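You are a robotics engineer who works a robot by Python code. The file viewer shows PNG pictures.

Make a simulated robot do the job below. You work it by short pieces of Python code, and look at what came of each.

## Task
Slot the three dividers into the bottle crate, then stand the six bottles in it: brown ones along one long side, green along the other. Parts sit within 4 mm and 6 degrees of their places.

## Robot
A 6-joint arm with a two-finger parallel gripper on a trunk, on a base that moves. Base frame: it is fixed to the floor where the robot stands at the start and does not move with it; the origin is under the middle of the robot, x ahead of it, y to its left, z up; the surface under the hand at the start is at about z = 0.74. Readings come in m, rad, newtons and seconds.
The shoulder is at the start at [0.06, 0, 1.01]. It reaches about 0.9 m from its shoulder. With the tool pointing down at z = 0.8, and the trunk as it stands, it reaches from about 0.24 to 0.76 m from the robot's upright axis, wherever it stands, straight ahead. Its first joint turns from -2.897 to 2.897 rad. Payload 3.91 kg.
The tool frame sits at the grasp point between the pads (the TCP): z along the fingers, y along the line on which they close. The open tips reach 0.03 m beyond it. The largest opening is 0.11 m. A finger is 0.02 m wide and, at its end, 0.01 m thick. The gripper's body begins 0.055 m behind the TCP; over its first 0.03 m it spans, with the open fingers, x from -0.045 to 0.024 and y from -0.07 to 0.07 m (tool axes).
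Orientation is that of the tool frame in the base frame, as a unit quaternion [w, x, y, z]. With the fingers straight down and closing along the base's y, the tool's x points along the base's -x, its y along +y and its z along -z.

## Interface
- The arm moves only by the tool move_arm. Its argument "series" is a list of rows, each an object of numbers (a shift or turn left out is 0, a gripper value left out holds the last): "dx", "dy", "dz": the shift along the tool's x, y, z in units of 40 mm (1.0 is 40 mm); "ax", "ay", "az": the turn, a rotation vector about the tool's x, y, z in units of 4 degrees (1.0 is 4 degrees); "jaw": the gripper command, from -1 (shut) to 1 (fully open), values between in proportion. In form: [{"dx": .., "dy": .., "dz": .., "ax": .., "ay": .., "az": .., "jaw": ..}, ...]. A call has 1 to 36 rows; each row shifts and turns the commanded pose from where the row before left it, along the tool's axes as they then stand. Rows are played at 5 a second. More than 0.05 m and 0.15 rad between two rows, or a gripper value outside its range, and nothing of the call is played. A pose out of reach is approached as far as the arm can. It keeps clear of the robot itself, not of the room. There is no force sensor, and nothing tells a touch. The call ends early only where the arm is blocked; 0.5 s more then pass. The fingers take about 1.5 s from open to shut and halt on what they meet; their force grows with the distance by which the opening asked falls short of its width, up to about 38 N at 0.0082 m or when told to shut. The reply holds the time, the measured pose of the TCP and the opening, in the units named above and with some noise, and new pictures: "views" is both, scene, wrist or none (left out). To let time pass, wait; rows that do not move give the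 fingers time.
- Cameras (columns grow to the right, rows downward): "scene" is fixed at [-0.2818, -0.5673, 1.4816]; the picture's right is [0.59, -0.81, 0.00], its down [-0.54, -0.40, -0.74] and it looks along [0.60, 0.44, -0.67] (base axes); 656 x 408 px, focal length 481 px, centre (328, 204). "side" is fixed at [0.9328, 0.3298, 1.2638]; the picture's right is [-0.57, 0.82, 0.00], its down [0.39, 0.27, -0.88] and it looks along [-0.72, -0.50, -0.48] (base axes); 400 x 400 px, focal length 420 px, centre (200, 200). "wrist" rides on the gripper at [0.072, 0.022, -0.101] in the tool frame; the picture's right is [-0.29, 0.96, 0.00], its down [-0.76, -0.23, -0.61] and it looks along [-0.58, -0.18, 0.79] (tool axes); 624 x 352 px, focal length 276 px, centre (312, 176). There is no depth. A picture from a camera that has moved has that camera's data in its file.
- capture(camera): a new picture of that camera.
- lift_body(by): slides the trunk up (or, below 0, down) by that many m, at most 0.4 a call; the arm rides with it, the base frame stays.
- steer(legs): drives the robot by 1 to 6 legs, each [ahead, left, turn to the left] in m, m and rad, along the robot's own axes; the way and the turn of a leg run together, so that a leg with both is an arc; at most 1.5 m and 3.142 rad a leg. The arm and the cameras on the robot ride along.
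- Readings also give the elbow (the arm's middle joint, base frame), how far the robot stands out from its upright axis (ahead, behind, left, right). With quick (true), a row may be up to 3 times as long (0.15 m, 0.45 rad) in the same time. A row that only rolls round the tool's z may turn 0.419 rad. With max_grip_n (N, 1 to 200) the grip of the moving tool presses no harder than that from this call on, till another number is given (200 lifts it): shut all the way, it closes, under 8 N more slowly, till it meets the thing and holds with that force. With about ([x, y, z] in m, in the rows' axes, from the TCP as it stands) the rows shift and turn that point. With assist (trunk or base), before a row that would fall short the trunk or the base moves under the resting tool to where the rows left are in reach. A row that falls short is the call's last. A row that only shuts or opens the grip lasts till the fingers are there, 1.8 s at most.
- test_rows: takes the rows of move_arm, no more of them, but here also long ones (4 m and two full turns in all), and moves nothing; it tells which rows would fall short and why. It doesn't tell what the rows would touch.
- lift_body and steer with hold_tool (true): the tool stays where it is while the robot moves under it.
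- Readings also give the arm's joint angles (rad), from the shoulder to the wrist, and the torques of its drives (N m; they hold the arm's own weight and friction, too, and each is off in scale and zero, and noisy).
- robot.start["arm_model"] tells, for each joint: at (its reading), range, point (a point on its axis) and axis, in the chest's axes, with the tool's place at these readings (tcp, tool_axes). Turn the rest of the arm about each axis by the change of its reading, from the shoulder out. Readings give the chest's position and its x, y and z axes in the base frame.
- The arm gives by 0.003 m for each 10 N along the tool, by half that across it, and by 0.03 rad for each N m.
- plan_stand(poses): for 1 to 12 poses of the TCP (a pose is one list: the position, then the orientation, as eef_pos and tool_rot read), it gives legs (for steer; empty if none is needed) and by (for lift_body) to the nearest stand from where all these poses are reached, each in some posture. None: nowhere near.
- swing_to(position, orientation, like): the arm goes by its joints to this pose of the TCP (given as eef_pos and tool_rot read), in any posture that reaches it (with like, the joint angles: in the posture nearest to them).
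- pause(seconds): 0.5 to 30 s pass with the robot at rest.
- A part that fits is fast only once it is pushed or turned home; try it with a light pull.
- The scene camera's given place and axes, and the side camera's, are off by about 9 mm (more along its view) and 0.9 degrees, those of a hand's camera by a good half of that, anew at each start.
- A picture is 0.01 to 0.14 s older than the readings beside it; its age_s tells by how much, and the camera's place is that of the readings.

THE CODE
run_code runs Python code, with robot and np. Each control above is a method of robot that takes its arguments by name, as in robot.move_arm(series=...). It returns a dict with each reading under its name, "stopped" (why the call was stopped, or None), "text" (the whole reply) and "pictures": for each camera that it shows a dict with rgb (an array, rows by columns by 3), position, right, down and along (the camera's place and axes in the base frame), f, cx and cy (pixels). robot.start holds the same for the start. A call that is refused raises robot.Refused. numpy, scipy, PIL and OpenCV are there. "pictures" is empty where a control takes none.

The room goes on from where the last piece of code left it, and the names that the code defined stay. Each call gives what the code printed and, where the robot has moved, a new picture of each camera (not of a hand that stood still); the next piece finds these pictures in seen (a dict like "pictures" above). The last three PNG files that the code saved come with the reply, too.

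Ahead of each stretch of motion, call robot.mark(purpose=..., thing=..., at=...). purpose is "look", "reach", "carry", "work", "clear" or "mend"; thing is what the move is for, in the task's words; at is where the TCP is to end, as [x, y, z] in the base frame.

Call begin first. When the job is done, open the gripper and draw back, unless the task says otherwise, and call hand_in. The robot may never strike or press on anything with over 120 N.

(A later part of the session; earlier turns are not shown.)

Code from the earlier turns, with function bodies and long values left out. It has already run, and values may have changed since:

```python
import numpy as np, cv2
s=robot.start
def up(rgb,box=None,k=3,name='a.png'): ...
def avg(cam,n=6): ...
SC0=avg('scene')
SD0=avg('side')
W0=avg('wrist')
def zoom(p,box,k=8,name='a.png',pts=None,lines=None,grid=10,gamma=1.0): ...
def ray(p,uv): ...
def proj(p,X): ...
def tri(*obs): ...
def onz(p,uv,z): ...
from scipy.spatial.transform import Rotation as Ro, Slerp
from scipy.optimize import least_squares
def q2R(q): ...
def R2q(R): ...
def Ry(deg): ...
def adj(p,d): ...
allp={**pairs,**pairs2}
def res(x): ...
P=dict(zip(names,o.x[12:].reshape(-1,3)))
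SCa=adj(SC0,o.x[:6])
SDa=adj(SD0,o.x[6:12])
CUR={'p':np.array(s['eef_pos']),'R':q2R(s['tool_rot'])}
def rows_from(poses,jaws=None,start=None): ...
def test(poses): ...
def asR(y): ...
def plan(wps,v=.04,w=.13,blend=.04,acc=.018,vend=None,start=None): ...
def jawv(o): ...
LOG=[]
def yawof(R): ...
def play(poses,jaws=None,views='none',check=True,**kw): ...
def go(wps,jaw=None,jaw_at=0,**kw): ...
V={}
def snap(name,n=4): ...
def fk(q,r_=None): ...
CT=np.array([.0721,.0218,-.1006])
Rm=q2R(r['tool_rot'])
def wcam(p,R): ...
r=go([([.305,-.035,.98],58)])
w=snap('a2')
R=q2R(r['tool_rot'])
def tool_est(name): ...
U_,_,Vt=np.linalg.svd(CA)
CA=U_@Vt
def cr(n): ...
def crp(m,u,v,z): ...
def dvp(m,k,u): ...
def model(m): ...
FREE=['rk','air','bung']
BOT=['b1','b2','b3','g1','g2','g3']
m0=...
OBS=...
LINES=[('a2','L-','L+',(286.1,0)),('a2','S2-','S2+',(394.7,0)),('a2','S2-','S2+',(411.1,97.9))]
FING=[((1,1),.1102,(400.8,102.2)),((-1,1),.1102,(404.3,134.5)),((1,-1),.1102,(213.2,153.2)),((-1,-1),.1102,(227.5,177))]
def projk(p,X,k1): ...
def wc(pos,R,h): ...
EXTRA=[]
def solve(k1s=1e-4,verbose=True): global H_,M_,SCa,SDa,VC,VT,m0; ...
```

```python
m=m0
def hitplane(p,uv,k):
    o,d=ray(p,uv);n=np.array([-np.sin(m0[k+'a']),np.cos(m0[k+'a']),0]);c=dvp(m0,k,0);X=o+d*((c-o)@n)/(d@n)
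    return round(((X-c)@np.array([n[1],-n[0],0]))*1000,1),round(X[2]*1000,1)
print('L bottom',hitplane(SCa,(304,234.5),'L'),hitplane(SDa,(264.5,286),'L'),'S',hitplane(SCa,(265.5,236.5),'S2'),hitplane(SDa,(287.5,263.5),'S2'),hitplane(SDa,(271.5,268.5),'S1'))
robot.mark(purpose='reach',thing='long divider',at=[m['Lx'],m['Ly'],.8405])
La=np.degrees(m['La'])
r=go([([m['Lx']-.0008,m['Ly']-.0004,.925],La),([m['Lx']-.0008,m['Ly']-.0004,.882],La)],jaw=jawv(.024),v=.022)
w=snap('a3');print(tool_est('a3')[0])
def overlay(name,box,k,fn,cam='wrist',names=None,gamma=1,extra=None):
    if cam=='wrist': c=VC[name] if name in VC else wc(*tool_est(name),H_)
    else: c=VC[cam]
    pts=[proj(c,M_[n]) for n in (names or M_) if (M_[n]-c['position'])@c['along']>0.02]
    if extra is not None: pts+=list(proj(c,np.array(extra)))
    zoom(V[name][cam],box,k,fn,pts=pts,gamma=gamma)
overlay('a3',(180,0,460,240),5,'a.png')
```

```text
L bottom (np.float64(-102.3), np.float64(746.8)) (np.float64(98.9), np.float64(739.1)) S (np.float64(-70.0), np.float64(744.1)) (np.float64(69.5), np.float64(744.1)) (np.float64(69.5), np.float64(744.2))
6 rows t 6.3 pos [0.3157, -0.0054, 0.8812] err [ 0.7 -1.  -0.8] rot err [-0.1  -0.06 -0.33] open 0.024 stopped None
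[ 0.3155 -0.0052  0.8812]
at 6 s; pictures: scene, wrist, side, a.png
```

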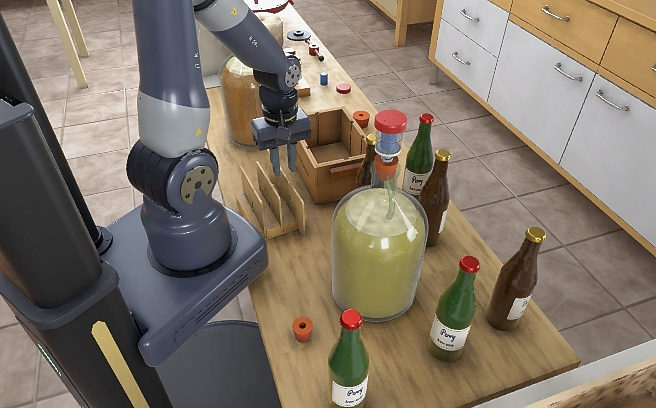

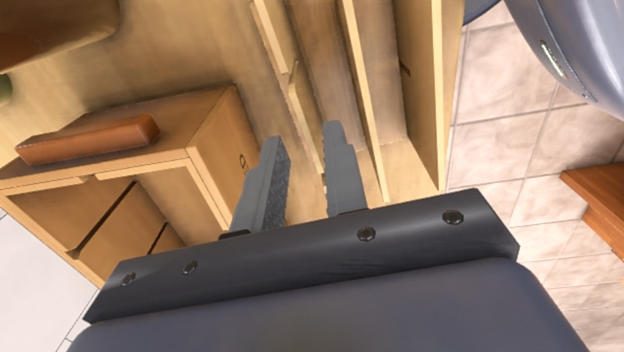

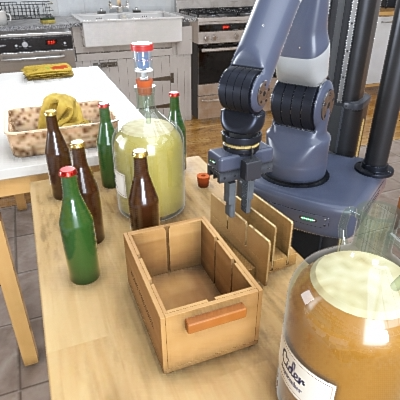

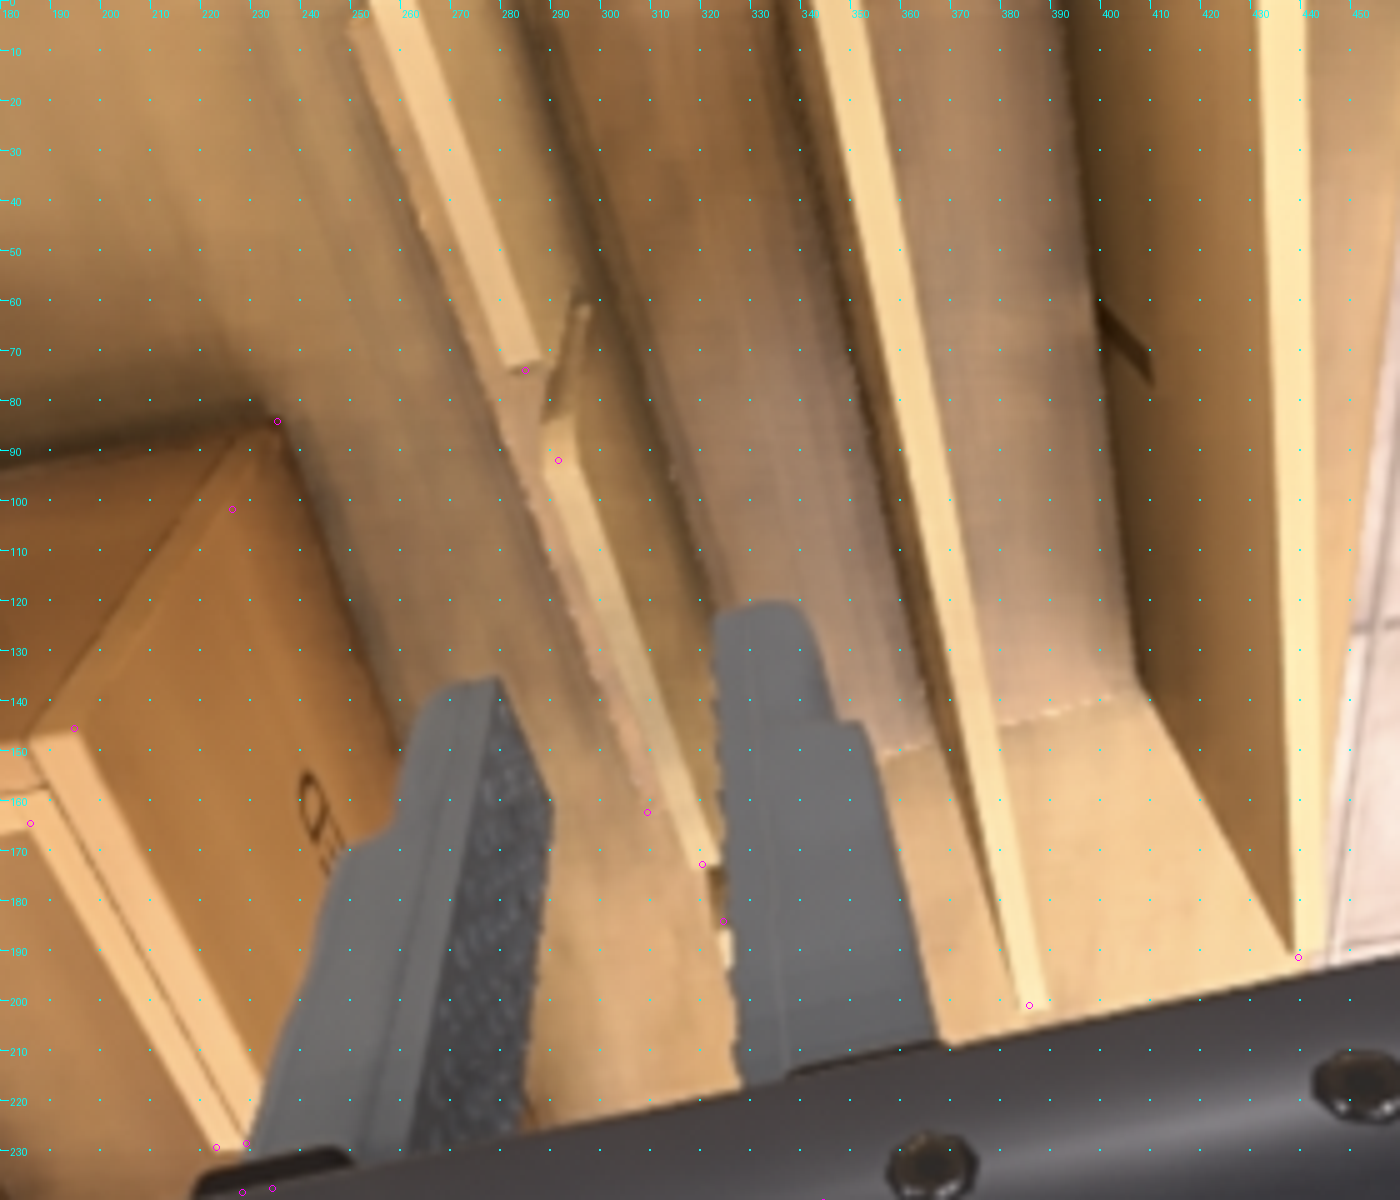

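```python
OBS['a3']={'Ls--':(285,72.8),'Ls+-':(321.4,173.6),'S1+':(386.4,202.2),'S2+':(442,191),'Co':(196.4,146),'Ci':(186,165.6),'sm+--':(223.6,230.2)}
LINES+=[('a3','L-','L+',(258.4,0)),('a3','S1-','S1+',(347.8,0)),('a3','S2-','S2+',(436.2,0))]
FING+=[((1,-1),.024,(279.4,135.2)),((-1,-1),.024,(290.6,161)),((1,1),.024,(322.8,122.4))]
solve()
overlay('a3',(0,130,200,300),7,'a.png',gamma=.8)
```

```text
a1 Ls+- [-0.1 -0.9]
scene S2- [0.4 1. ]
side Co [ 1.2 -0.2]
line a2 L- -0.6
line a2 S2- -0.1
line a2 S2- 0.4
line a3 L- 0.3
line a3 S1- -0.2
line a3 S2- 0.0
fing 1 1 [ 0. -0.]
fing -1 1 [-0.1 -1.2]
fing 1 -1 [-0.6 -0.1]
fing -1 -1 [0.  0.5]
fing 1 -1 [ 1.3 -0.6]
fing -1 -1 [1.2 0.4]
fing 1 1 [-1.2  1.2]
cost 58.79309618332671 263
cx=491.3±1.2, cy=1.1±0.8, ca=56.29±0.18, Lo=112.1±0.6, Wo=77.6±0.4, Li=100.2±0.5, Wi=65.8±0.3, H=848.6±1.6, F=748.1±2.1, T=741.5±2.1, g=5.3±0.1, d=4.9±0.2, c=34.1±0.2, sg=5.2±0.2, Lh=101.5±0.6, Sh=69.0±0.4, dz=841.8±1.6, bz=963.5±1.6, Lx=315.5±0.6, Ly=-4.1±0.6, La=62.48±0.20, S1x=280.9±0.6, S1y=12.2±0.7, S1a=62.35±0.22, S2x=247.5±0.6, S2y=30.8±0.9, S2a=62.41±0.23, fw=9.6±0.2, fz=30.4±1.0, k1=-0.0±0.1, rk_x=366.0±1.1, rk_y=47.4±1.5, rk_z=764.7±3.6, air_x=243.2±2.7, air_y=-288.1±2.3, air_z=1124.2±1.8, bung_x=78.9±1.9, bung_y=-245.6±1.8, bung_z=769.4±2.5, b1_x=393.9±1.9, b1_y=-172.2±1.6, b2_x=428.0±2.1, b2_y=-306.4±1.9, b3_x=327.0±2.5, b3_y=-516.0±2.4, g1_x=209.7±2.3, g1_y=-459.1±2.2, g2_x=28.0±2.2, g2_y=-376.4±2.1, g3_x=525.1±2.1, g3_y=-218.9±1.9
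hand [ 0.0051  0.0049 -0.0074 -0.0002  0.0026 -0.0049] [0.0005 0.0005 0.0011 0.0023 0.0023 0.003 ]
fixed [-0.0045 -0.005   0.0079  0.0005 -0.0087  0.0159 -0.004   0.0003 -0.0076  0.0012 -0.0055 -0.0078]
views {'a1': [-0.7, 0.3, -0.4, 0.2, 0.4, -0.0], 'a2': [0.3, -0.3, 0.8, 0.2, -0.2, 0.5], 'a3': [0.4, -0.0, -0.3, -0.2, 0.1, -0.6]}
at 6 s; pictures: a.png
```

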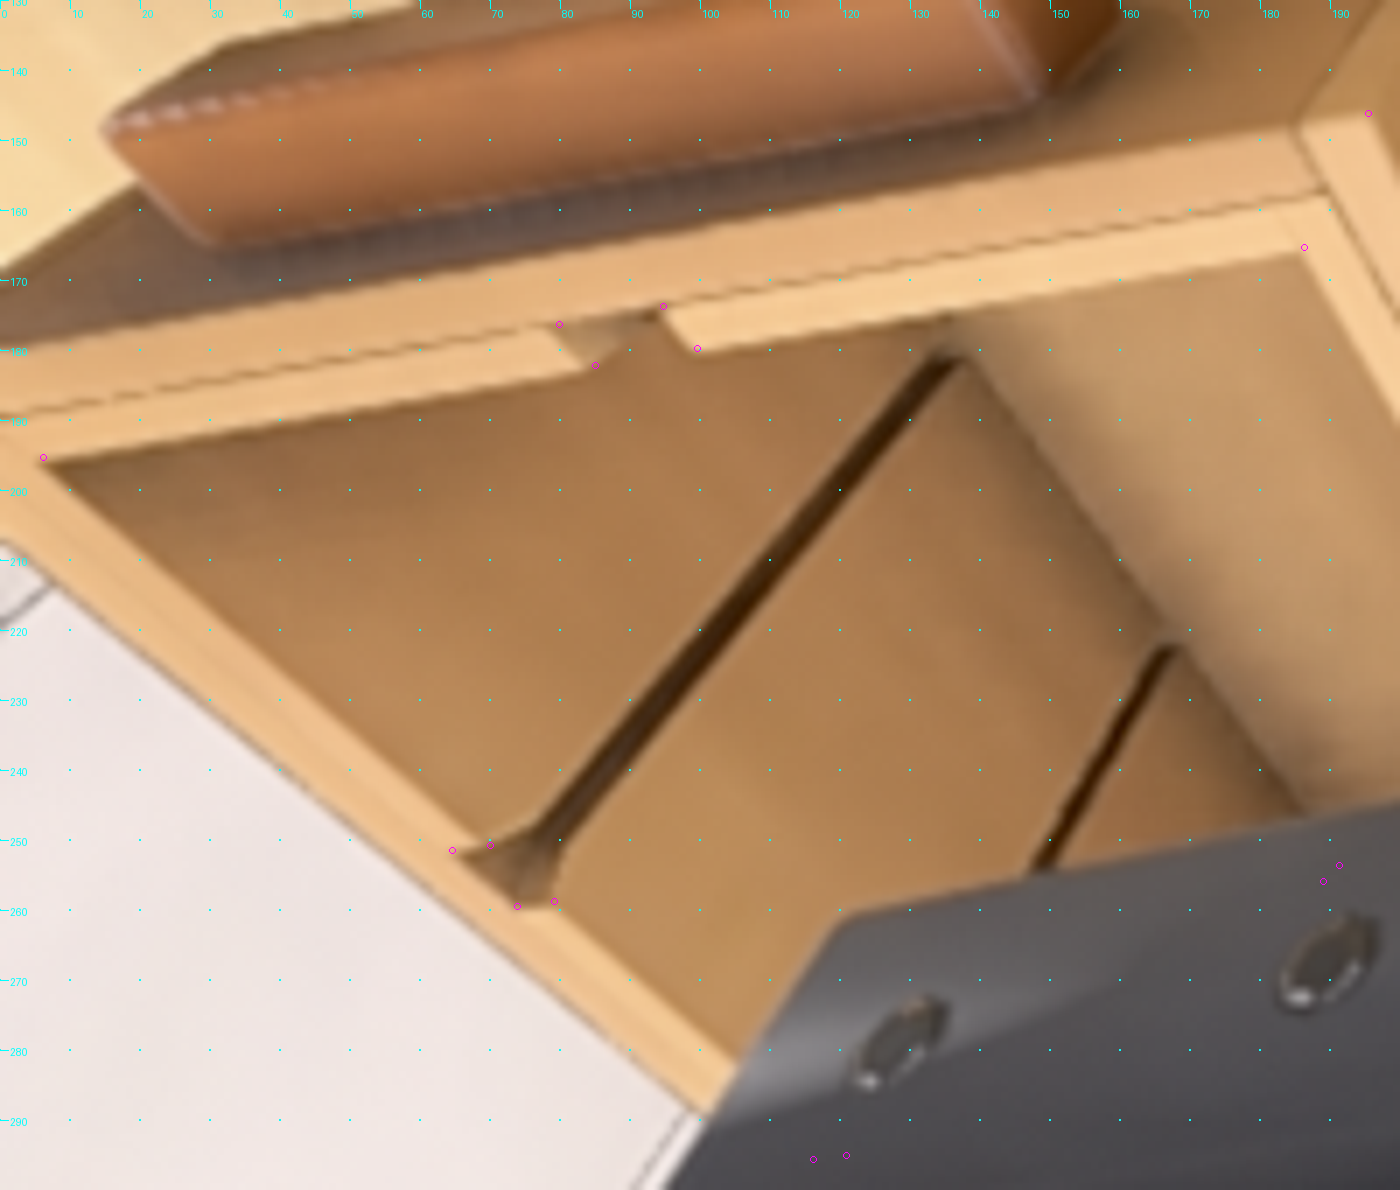

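```python
OBS['a3'].update({'Di':(5.5,196.2),'em-+':(99.7,180.3),'em--':(84.2,183),'eb-+':(94.6,173.9),'eb--':(77.9,176.6),'sb---':(65.5,252.3),'sb--+':(74.3,259.9)})
FING[:]=[(a,o+.0014,uv) for a,o,uv in FING]
solve();m=m0
pe,Re=VT['a3'];print(pe,yawof(Re),CUR['p'],yawof(CUR['R']))
La=np.degrees(m['La']);off=pe-CUR['p'];off[2]=0
tg=np.array([m['Lx'],m['Ly'],.8415])-off
r=go([(tg,La+.15)],v=.02)
w=snap('a4');print(tool_est('a4')[0],yawof(tool_est('a4')[1]))
overlay('a4',(180,0,460,240),5,'a.png')
```

```text
a2 Cb [-0.  -0.9]
scene S2- [0.4 1. ]
side Co [ 1.2 -0.2]
a3 Co [-1.1  0.3]
a3 eb-- [1.4 0.2]
line a2 L- -0.5
line a2 S2- -0.2
line a2 S2- 0.3
line a3 L- 0.2
line a3 S1- -0.2
line a3 S2- 0.1
fing 1 1 [ 0.1 -0.1]
fing -1 1 [-0.1 -1.3]
fing 1 -1 [-0.5 -0.2]
fing -1 -1 [0.1 0.5]
fing 1 -1 [ 0.5 -0.4]
fing -1 -1 [0.5 0.6]
fing 1 1 [-0.2  0.9]
cost 65.3954092984622 277
cx=490.2±1.2, cy=0.7±0.8, ca=56.37±0.18, Lo=112.0±0.6, Wo=77.5±0.4, Li=100.2±0.5, Wi=65.7±0.3, H=850.8±1.6, F=750.7±2.1, T=744.1±2.1, g=5.4±0.1, d=4.9±0.1, c=34.1±0.2, sg=5.2±0.2, Lh=101.4±0.6, Sh=69.0±0.4, dz=844.1±1.7, bz=965.6±1.6, Lx=314.5±0.6, Ly=-4.7±0.6, La=62.50±0.20, S1x=280.1±0.6, S1y=11.6±0.7, S1a=62.37±0.22, S2x=246.8±0.6, S2y=30.2±0.9, S2a=62.44±0.23, fw=9.7±0.2, fz=30.4±1.0, k1=-0.0±0.1, rk_x=365.0±1.1, rk_y=46.8±1.5, rk_z=767.3±3.6, air_x=242.6±2.7, air_y=-288.5±2.3, air_z=1126.1±1.8, bung_x=78.6±1.9, bung_y=-246.2±1.8, bung_z=771.9±2.5, b1_x=393.1±1.9, b1_y=-172.5±1.6, b2_x=427.2±2.1, b2_y=-306.4±1.9, b3_x=326.7±2.5, b3_y=-515.8±2.4, g1_x=209.4±2.3, g1_y=-459.2±2.2, g2_x=27.9±2.2, g2_y=-376.8±2.1, g3_x=524.2±2.1, g3_y=-218.9±1.9
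hand [ 0.0063  0.0051 -0.0091 -0.0008  0.0008 -0.0054] [0.0005 0.0004 0.0011 0.0018 0.0022 0.003 ]
fixed [-0.0039 -0.0056  0.0089  0.0007 -0.009   0.0172 -0.0062  0.0002 -0.0062  0.0009 -0.0052 -0.0065]
views {'a1': [-0.7, -0.0, -0.4, -0.2, 0.6, 0.5], 'a2': [0.3, -0.2, 0.8, -0.1, -0.4, 0.8], 'a3': [0.4, 0.3, -0.3, 0.7, 0.2, -1.5]}
[ 0.3159 -0.0049  0.8809] 61.87966650386324 [ 0.315  -0.0044  0.882 ] 62.33953215701177
3 rows t 7.3 pos [0.3158, -0.0032, 0.8386] err [ 2.1  1.  -2.9] rot err [-0.06  0.1  -0.14] open 0.024 stopped None
[ 0.3157 -0.0038  0.8385] 62.49618941040342
at 7 s; pictures: scene, wrist, side, a.png
```

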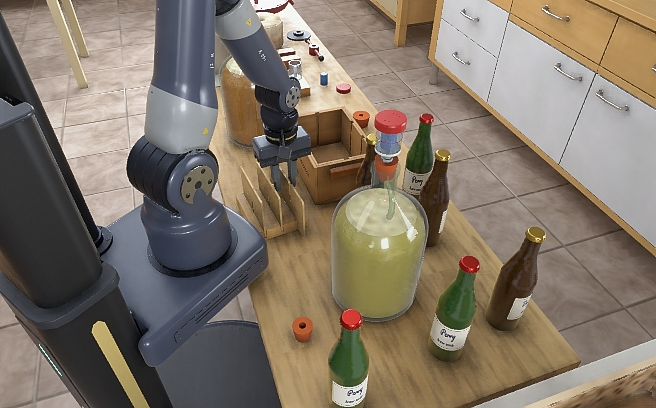

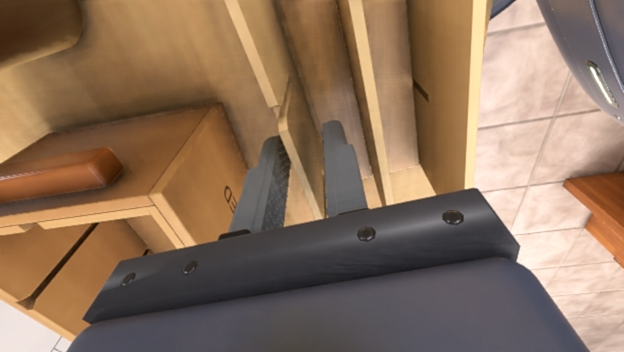

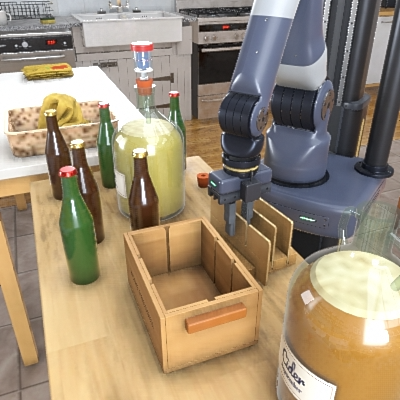

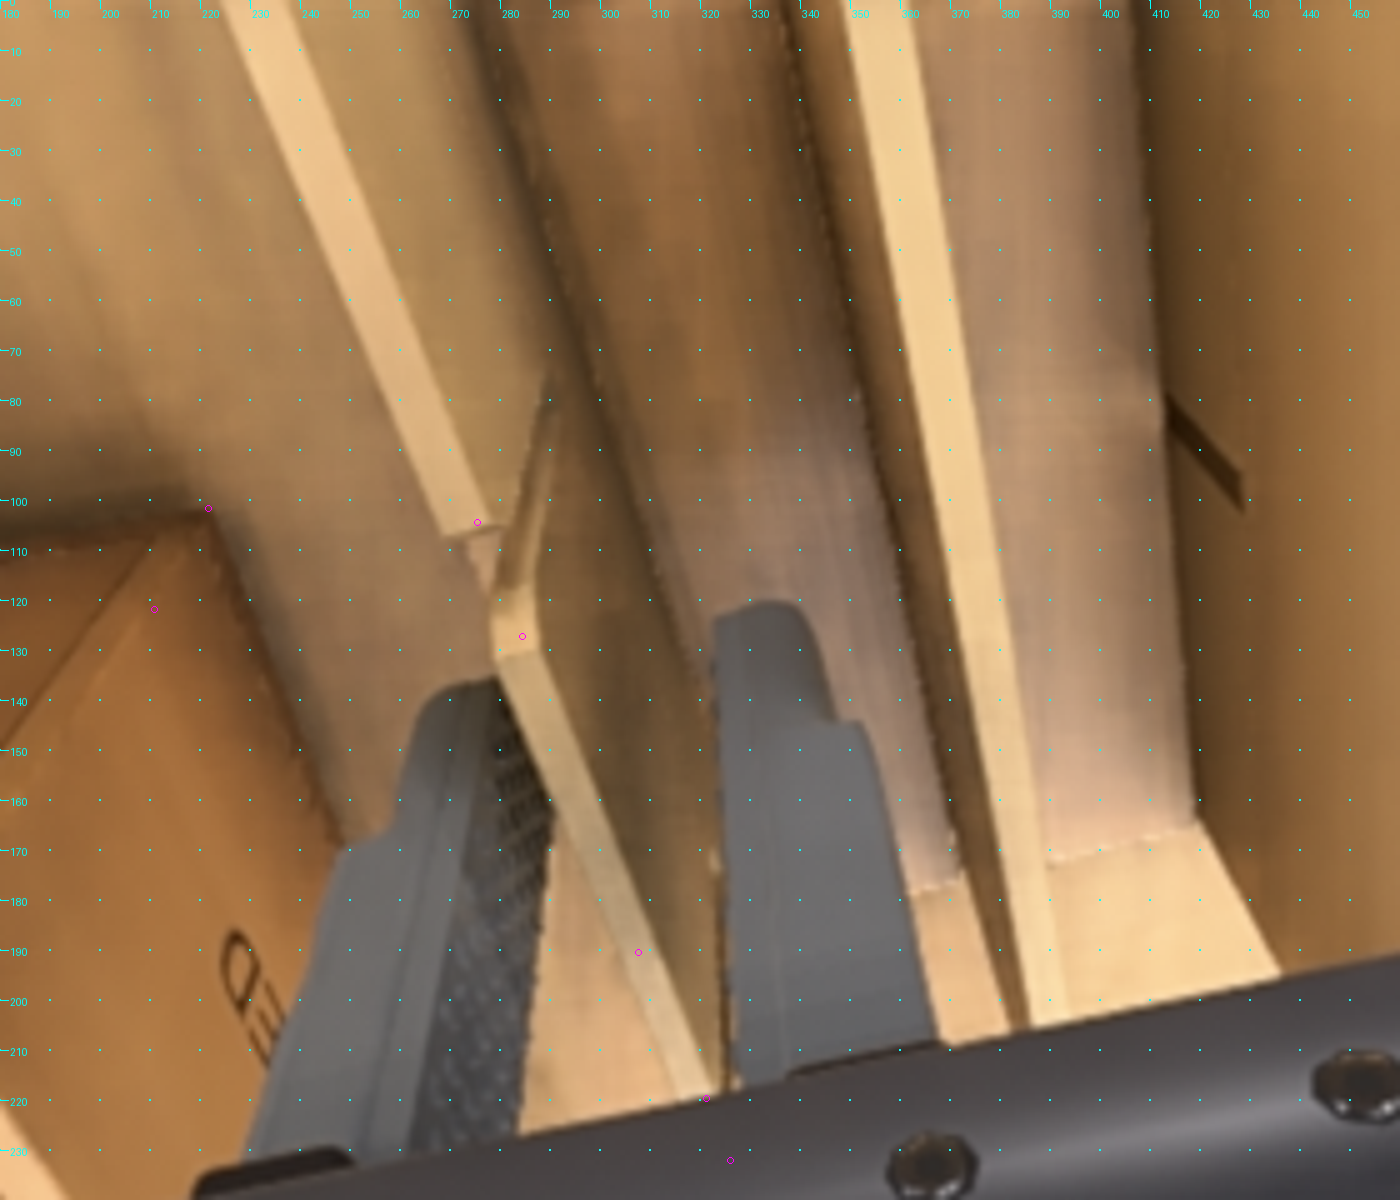

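```python
OBS['a4']={'Ls--':(274.4,106),'Ls-+':(283.4,131.2),'Cb':(222.4,102.4)}
LINES+=[('a4','L-','L+',(230.8,0)),('a4','L-','L+',(319,219.6)),('a4','S1-','S1+',(355,0)),('a4','S1-','S1+',(390,205))]
EXTRA.append(lambda m,M,c,t,h,sh:[(m['T']-.74)/.003])
solve();m=m0
pe,Re=VT['a4'];print(pe,yawof(Re))
for n in('L-','Ls--','Ls-+','L+'): print(n,Re.T@(M_[n]-pe))
overlay('a4',(0,140,200,345),6.5,'a.png',gamma=.8)
```

```text
a1 Ls+- [-0.4 -1.1]
a2 Cb [ 0.2 -1.2]
scene S2- [0.4 1. ]
side Co [ 1.3 -0.2]
a3 Co [-0.9  0.4]
a3 eb-- [1.4 0.2]
line a2 L- -0.5
line a2 S2- -0.3
line a2 S2- 0.3
line a3 L- 0.3
line a3 S1- -0.3
line a3 S2- 0.1
line a4 L- 0.2
line a4 L- 0.3
line a4 S1- 0.1
line a4 S1- 0.1
fing 1 1 [ 0.1 -0.1]
fing -1 1 [-0.  -1.3]
fing 1 -1 [-0.6 -0.2]
fing -1 -1 [0.1 0.5]
fing 1 -1 [ 0.4 -0.4]
fing -1 -1 [0.4 0.6]
fing 1 1 [-0.3  0.9]
cost 74.99831382879094 294
cx=490.8±1.0, cy=0.7±0.7, ca=56.32±0.18, Lo=112.0±0.5, Wo=77.7±0.3, Li=100.2±0.4, Wi=65.8±0.3, H=850.2±1.4, F=750.0±1.8, T=742.3±1.6, g=5.4±0.1, d=4.9±0.1, c=34.0±0.2, sg=5.5±0.1, Lh=101.4±0.5, Sh=68.9±0.4, dz=843.6±1.4, bz=965.2±1.5, Lx=315.0±0.6, Ly=-4.5±0.5, La=62.42±0.19, S1x=280.6±0.5, S1y=11.7±0.7, S1a=62.33±0.20, S2x=247.2±0.6, S2y=30.3±0.8, S2a=62.39±0.23, fw=9.7±0.2, fz=30.7±1.0, k1=0.0±0.1, rk_x=365.5±1.1, rk_y=46.8±1.4, rk_z=766.8±3.5, air_x=243.0±2.7, air_y=-288.7±2.2, air_z=1125.9±1.8, bung_x=78.6±1.8, bung_y=-246.1±1.7, bung_z=771.0±2.2, b1_x=393.5±1.9, b1_y=-172.7±1.6, b2_x=427.7±2.1, b2_y=-306.8±1.8, b3_x=326.9±2.5, b3_y=-516.4±2.2, g1_x=209.5±2.3, g1_y=-459.6±2.1, g2_x=27.9±2.1, g2_y=-376.9±2.0, g3_x=524.7±2.0, g3_y=-219.4±1.9
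hand [ 0.0062  0.0054 -0.0087  0.0003  0.0011 -0.0042] [0.0005 0.0004 0.0011 0.0017 0.002  0.0029]
fixed [-0.0043 -0.0057  0.0097  0.0006 -0.0083  0.0163 -0.0045  0.0002 -0.0056  0.0014 -0.0057 -0.0073]
views {'a1': [-0.5, 0.1, -0.3, -0.0, 0.6, 0.3], 'a2': [0.6, -0.0, 0.8, 0.1, -0.2, 0.6], 'a3': [0.8, 0.3, -0.5, 1.0, 0.5, -1.1], 'a4': [-0.9, -0.3, 0.0, -0.6, -0.6, -0.1]}
[ 0.3148 -0.0042  0.8385] 62.49271881379264
L- [ 0.1016 -0.0002 -0.0048]
Ls-- [ 0.0398 -0.0003 -0.005 ]
Ls-+ [ 0.0287 -0.0003 -0.005 ]
L+ [-0.1012 -0.0005 -0.0053]
at 7 s; pictures: a.png
```

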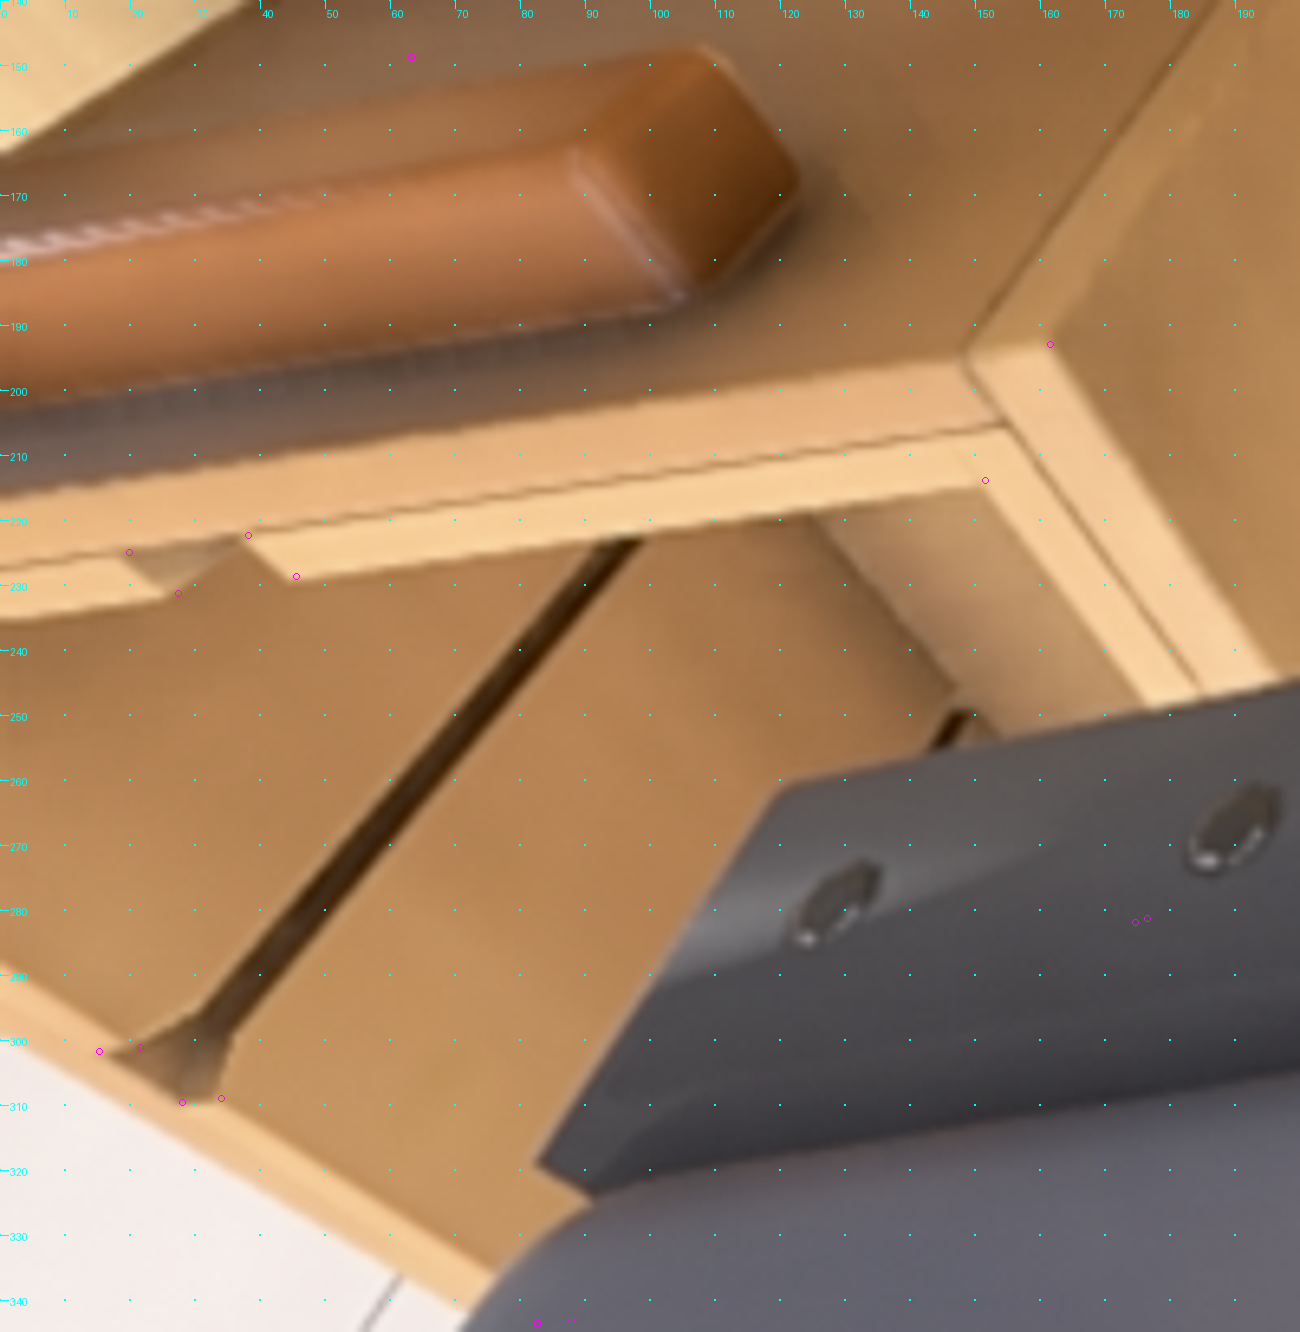

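```python
OBS['a4'].update({'Co':(161.3,192.5),'Ci':(151.2,214.5),'em-+':(44.6,229.4),'em--':(25.8,232),'eb-+':(37.3,222.6),'eb--':(18,225.6),'sb---':(16,302.3),'sb--+':(28.5,309.9)})
solve(verbose=False);m=m0;print(m['cx'],m['cy'],np.degrees(m['ca']),m['H'])
def grip(j,**kw):
    r=robot.move_arm(series=[{'jaw':j}],**kw);LOG.append(r);print('t',r['time'],'open',r['opening'],r['eef_pos'],r['stopped']);return r
r=grip(-1)
w=snap('a5');zoom(w,(180,0,460,240),4,'b.png')
if .0005<r['opening']<.008:
    ca=np.degrees(m['ca'])
    robot.mark(purpose='carry',thing='long divider',at=[m['cx'],m['cy'],.84])
    p0=CUR['p'].copy();y0=yawof(CUR['R'])
    r=go([(p0+[0,0,.04],y0,.02),([p0[0],p0[1],.98],y0),([m['cx']-.001,m['cy'],.98],ca),([m['cx']-.001,m['cy'],.958],ca,.015)],blend=.03)
    w=snap('a6');print(tool_est('a6')[0],yawof(tool_est('a6')[1]))
    overlay('a6',(180,0,460,240),5,'a.png',names=[k for k in M_ if k[0] not in 'LS'])
```

```text
0.4904786301343208 0.000652279082082846 56.362389026417084 0.8506196677789449
t 8.1 open 0.0033 [0.3161, -0.0028, 0.8382] None
11 rows t 11.3 pos [0.4881, 0.0004, 0.9564] err [-1.4 -0.3 -1.6] rot err [-0.21  0.15  0.1 ] open 0.0033 stopped None
[ 0.4881 -0.0002  0.9562] 56.41546599678697
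at 11 s; pictures: scene, wrist, side, b.png, a.png
```

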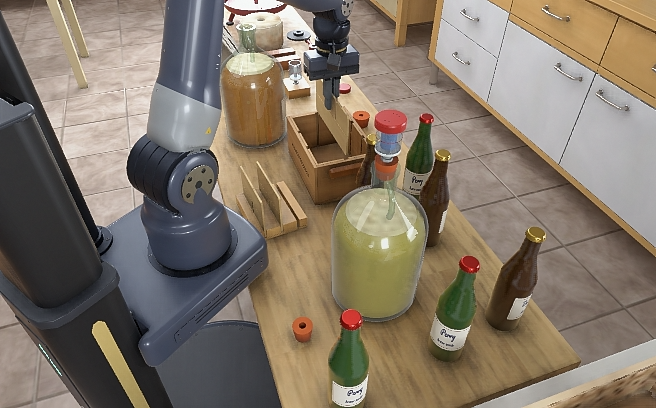

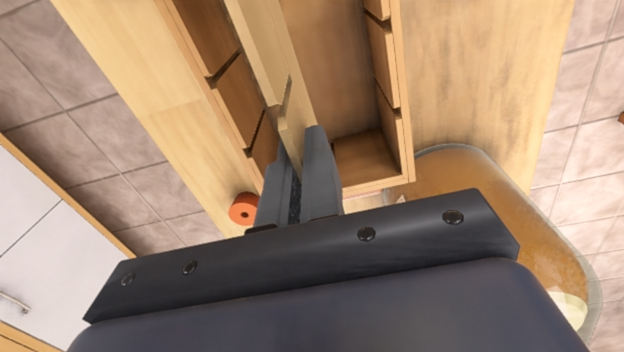

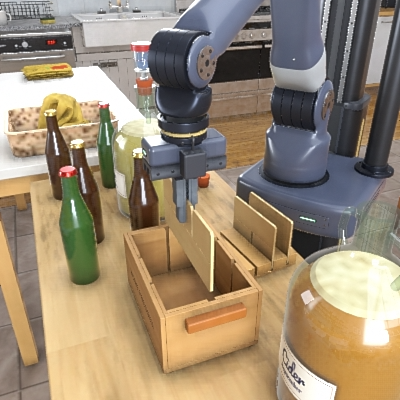

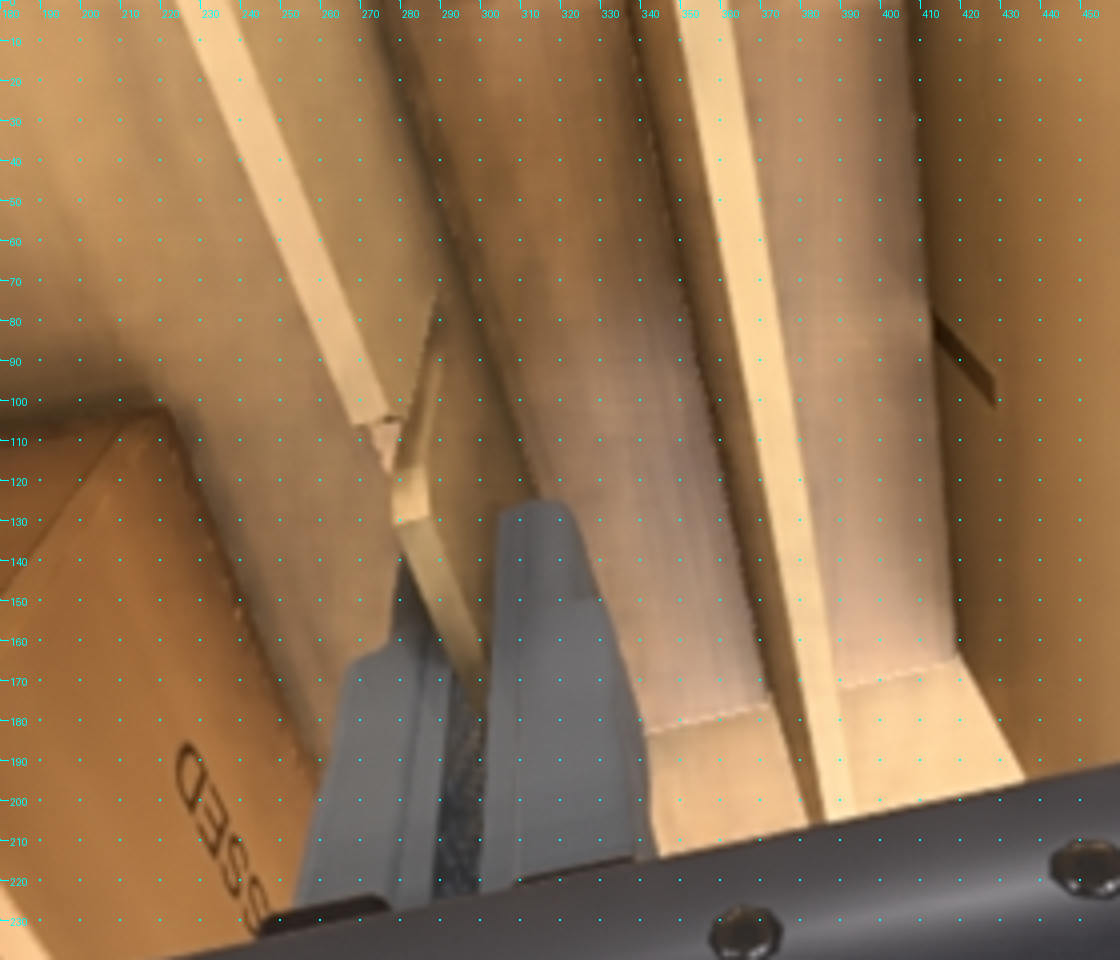

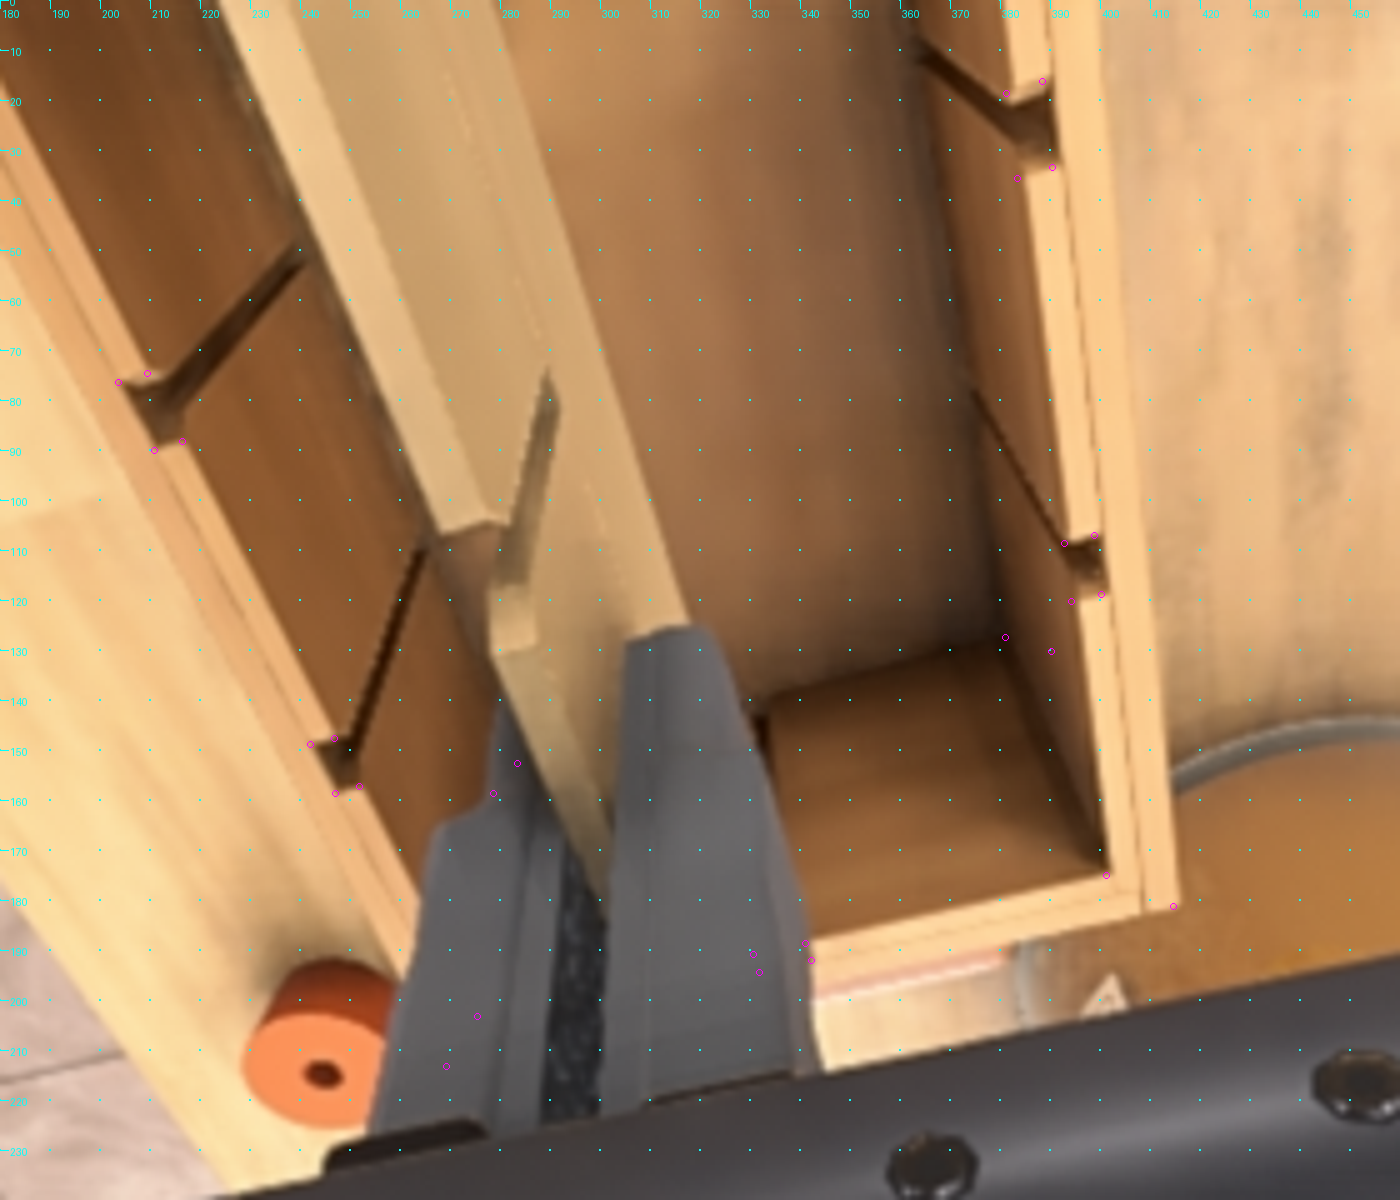

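```python
OBS['a6']={'sb---':(204,76.8),'sb--+':(211.6,90),'sb-+-':(242.2,149.2),'sb-++':(247.6,158.6),'sm+--':(382.6,20.6),'sb+--':(390.4,17.8),'sm++-':(394,108.8),'sb++-':(400.2,107.2),'sm+++':(395.6,120.4),'sb+++':(401.8,118.8),'Ai':(402.6,175),'Ao':(416.2,181.4)}
solve();m=m0
C0=wc(np.zeros(3),np.eye(3),H_)
pe,Re=VT['a4'];zt=(Re.T@(dvp(m,'L',0)-pe))[2];print('zt',zt,Re.T@(dvp(m,'L',0)-pe))
for uv in((273.8,105.3),(282.6,130.3),(230.5,0)): print(onz(C0,uv,zt))
def ony(c,uv,y):
    o,d=ray(c,uv);return o+d*(y-o[1])/d[1]
print('bottom',ony(C0,(277.5,0),.002),ony(C0,(318,125),.002))
def incr(X):
    c,s_=np.cos(m0['ca']),np.sin(m0['ca']);d=np.array(X)-[m0['cx'],m0['cy'],m0['H']];return np.array([d[0]*c+d[1]*s_,-d[0]*s_+d[1]*c,d[2]])
pe,Re=VT['a6'];print(pe,yawof(Re))
corn=[pe+Re@np.array([x,0,z]) for x in(.104,-.104) for z in(zt,zt+.097)]
for c in corn: print(incr(c)*1000)
overlay('a6',(150,190,270,320),10,'a.png',cam='side',names=['em++','em+-','eb++','eb+-','em-+','em--'],extra=corn)
overlay('a6',(300,60,380,180),10,'b.png',cam='scene',names=['em++','em+-','eb-+','eb--','em-+','em--'],extra=corn)
```

```text
a1 Ls+- [-0.5 -1.3]
a2 Cb [ 0.3 -1.3]
scene S2- [0.4 0.9]
side Co [ 1.4 -0.2]
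a3 eb-- [1.2 0.1]
a6 sm+-- [ 0.2 -1.3]
a6 sb+-- [-0.2 -0.9]
line a2 L- -0.3
line a2 S2- -0.3
line a2 S2- 0.3
line a3 L- 0.4
line a3 S1- -0.5
line a3 S2- 0.2
line a4 L- -0.0
line a4 L- 0.4
line a4 S1- 0.2
line a4 S1- 0.3
fing 1 1 [0.2 0.1]
fing -1 1 [-0. -1.]
fing 1 -1 [-0.6 -0.3]
fing -1 -1 [0.1 0.4]
fing 1 -1 [ 0.4 -0.4]
fing -1 -1 [0.4 0.6]
fing 1 1 [-0.2  0.9]
cost 98.64509734580227 340
cx=490.2±0.7, cy=0.8±0.5, ca=56.47±0.15, Lo=111.8±0.4, Wo=77.8±0.3, Li=100.0±0.3, Wi=65.8±0.2, H=850.8±1.3, F=751.2±1.6, T=743.6±1.5, g=5.4±0.1, d=5.0±0.1, c=33.8±0.1, sg=5.5±0.1, Lh=101.1±0.5, Sh=68.7±0.3, dz=844.3±1.3, bz=965.6±1.5, Lx=314.7±0.5, Ly=-4.7±0.5, La=62.47±0.17, S1x=280.5±0.5, S1y=11.3±0.6, S1a=62.40±0.18, S2x=247.1±0.5, S2y=29.7±0.7, S2a=62.50±0.21, fw=9.7±0.2, fz=30.8±1.1, k1=-0.0±0.1, rk_x=365.1±1.0, rk_y=46.4±1.3, rk_z=767.9±3.4, air_x=243.5±2.6, air_y=-288.5±2.2, air_z=1126.0±1.8, bung_x=79.3±1.8, bung_y=-246.4±1.7, bung_z=771.8±2.2, b1_x=393.6±1.8, b1_y=-172.5±1.6, b2_x=428.0±1.9, b2_y=-306.3±1.8, b3_x=327.8±2.4, b3_y=-515.7±2.0, g1_x=210.5±2.2, g1_y=-459.2±1.9, g2_x=29.0±2.0, g2_y=-377.0±1.9, g3_x=524.7±1.8, g3_y=-218.8±1.8
hand [ 0.0065  0.0055 -0.0084  0.0018 -0.0001 -0.0056] [0.0004 0.0004 0.0012 0.0014 0.0017 0.0025]
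fixed [-0.0023 -0.0061  0.0091  0.0005 -0.0084  0.0184 -0.0064  0.0004 -0.0056  0.0018 -0.0054 -0.0053]
views {'a1': [-0.7, 0.3, -0.1, 0.1, 1.1, 0.7], 'a2': [0.4, -0.0, 0.8, -0.1, -0.2, 0.8], 'a3': [0.8, 0.3, -0.3, 0.8, 0.6, -1.0], 'a4': [-0.6, -0.1, -0.1, -0.1, -0.8, -1.3], 'a6': [0.2, -0.4, -0.3, -0.1, -0.4, 0.8]}
zt -0.005897891432763397 [ 0.0009 -0.     -0.0059]
[ 0.0408  0.0002 -0.0059]
[ 0.0295 -0.0003 -0.0059]
[ 0.0775 -0.0001 -0.0059]
bottom [0.0684 0.002  0.0895] [-0.0225  0.002   0.0954]
[ 0.4883 -0.0006  0.9559] 56.459991274523794
[-106.2128    0.8361  111.2955]
[-106.5289    0.8902   14.296 ]
[101.7861   0.8022 110.6176]
[101.47     0.8563  13.6181]
at 11 s; pictures: a.png, b.png
```

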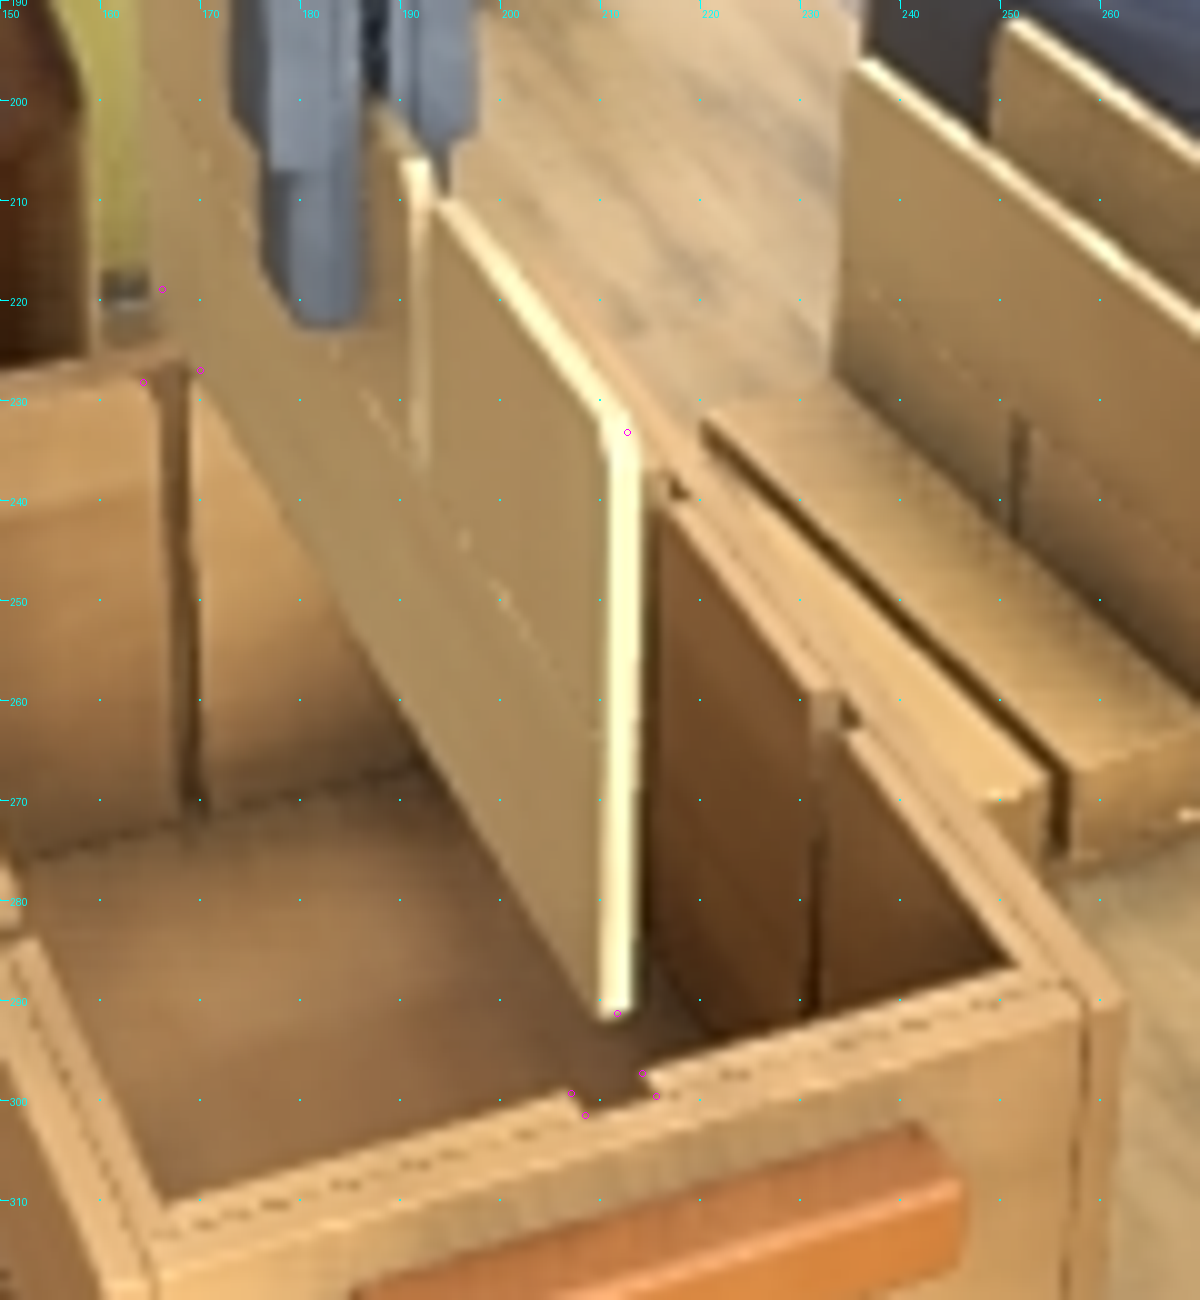

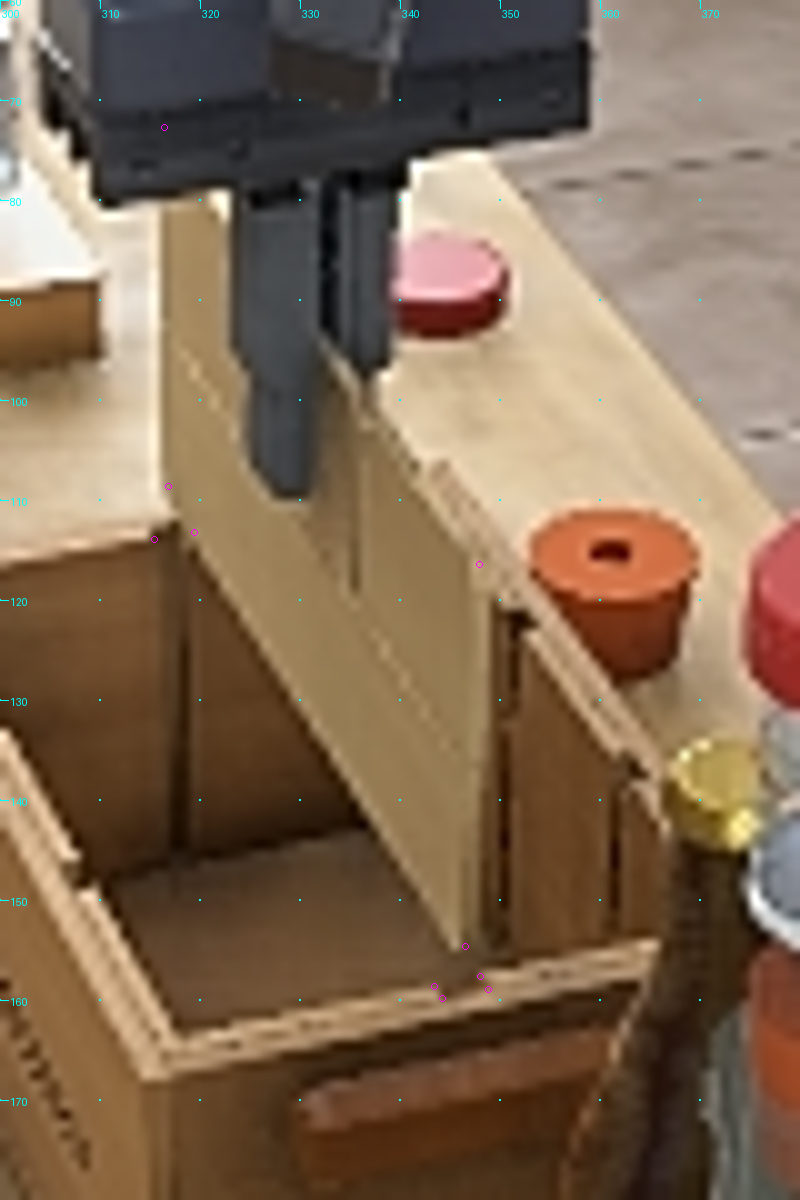

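```python
def uvec(): return np.array([np.cos(m0['ca']),np.sin(m0['ca']),0]),np.array([-np.sin(m0['ca']),np.cos(m0['ca']),0])
uu,vv=uvec()
r=go([(CUR['p']+uu*.0036-vv*.0008+[0,0,-.011],yawof(CUR['R']))],v=.01)
w=snap('a7');pe,Re=tool_est('a7');print(incr(pe+Re@[.0012,0,zt+.097])*1000,yawof(Re))
corn=[pe+Re@np.array([x+.0012,0,z]) for x in(.104,-.104) for z in(zt,zt+.097)]
overlay('a7',(180,0,460,240),5,'a.png',names=[k for k in M_ if k[0] not in 'LS'])
overlay('a7',(150,200,250,320),10,'b.png',cam='side',names=['em++','em+-','eb++','eb+-','em-+','em--'],extra=corn)
```

```text
2 rows t 12.2 pos [0.4916, 0.0025, 0.9475] err [-0.5 -0.7  0.5] rot err [-0.16  0.3   0.1 ] open 0.0033 stopped None
[ 0.7745 -0.2216  4.8673] 56.391321232976615
at 12 s; pictures: scene, wrist, side, a.png, b.png
```

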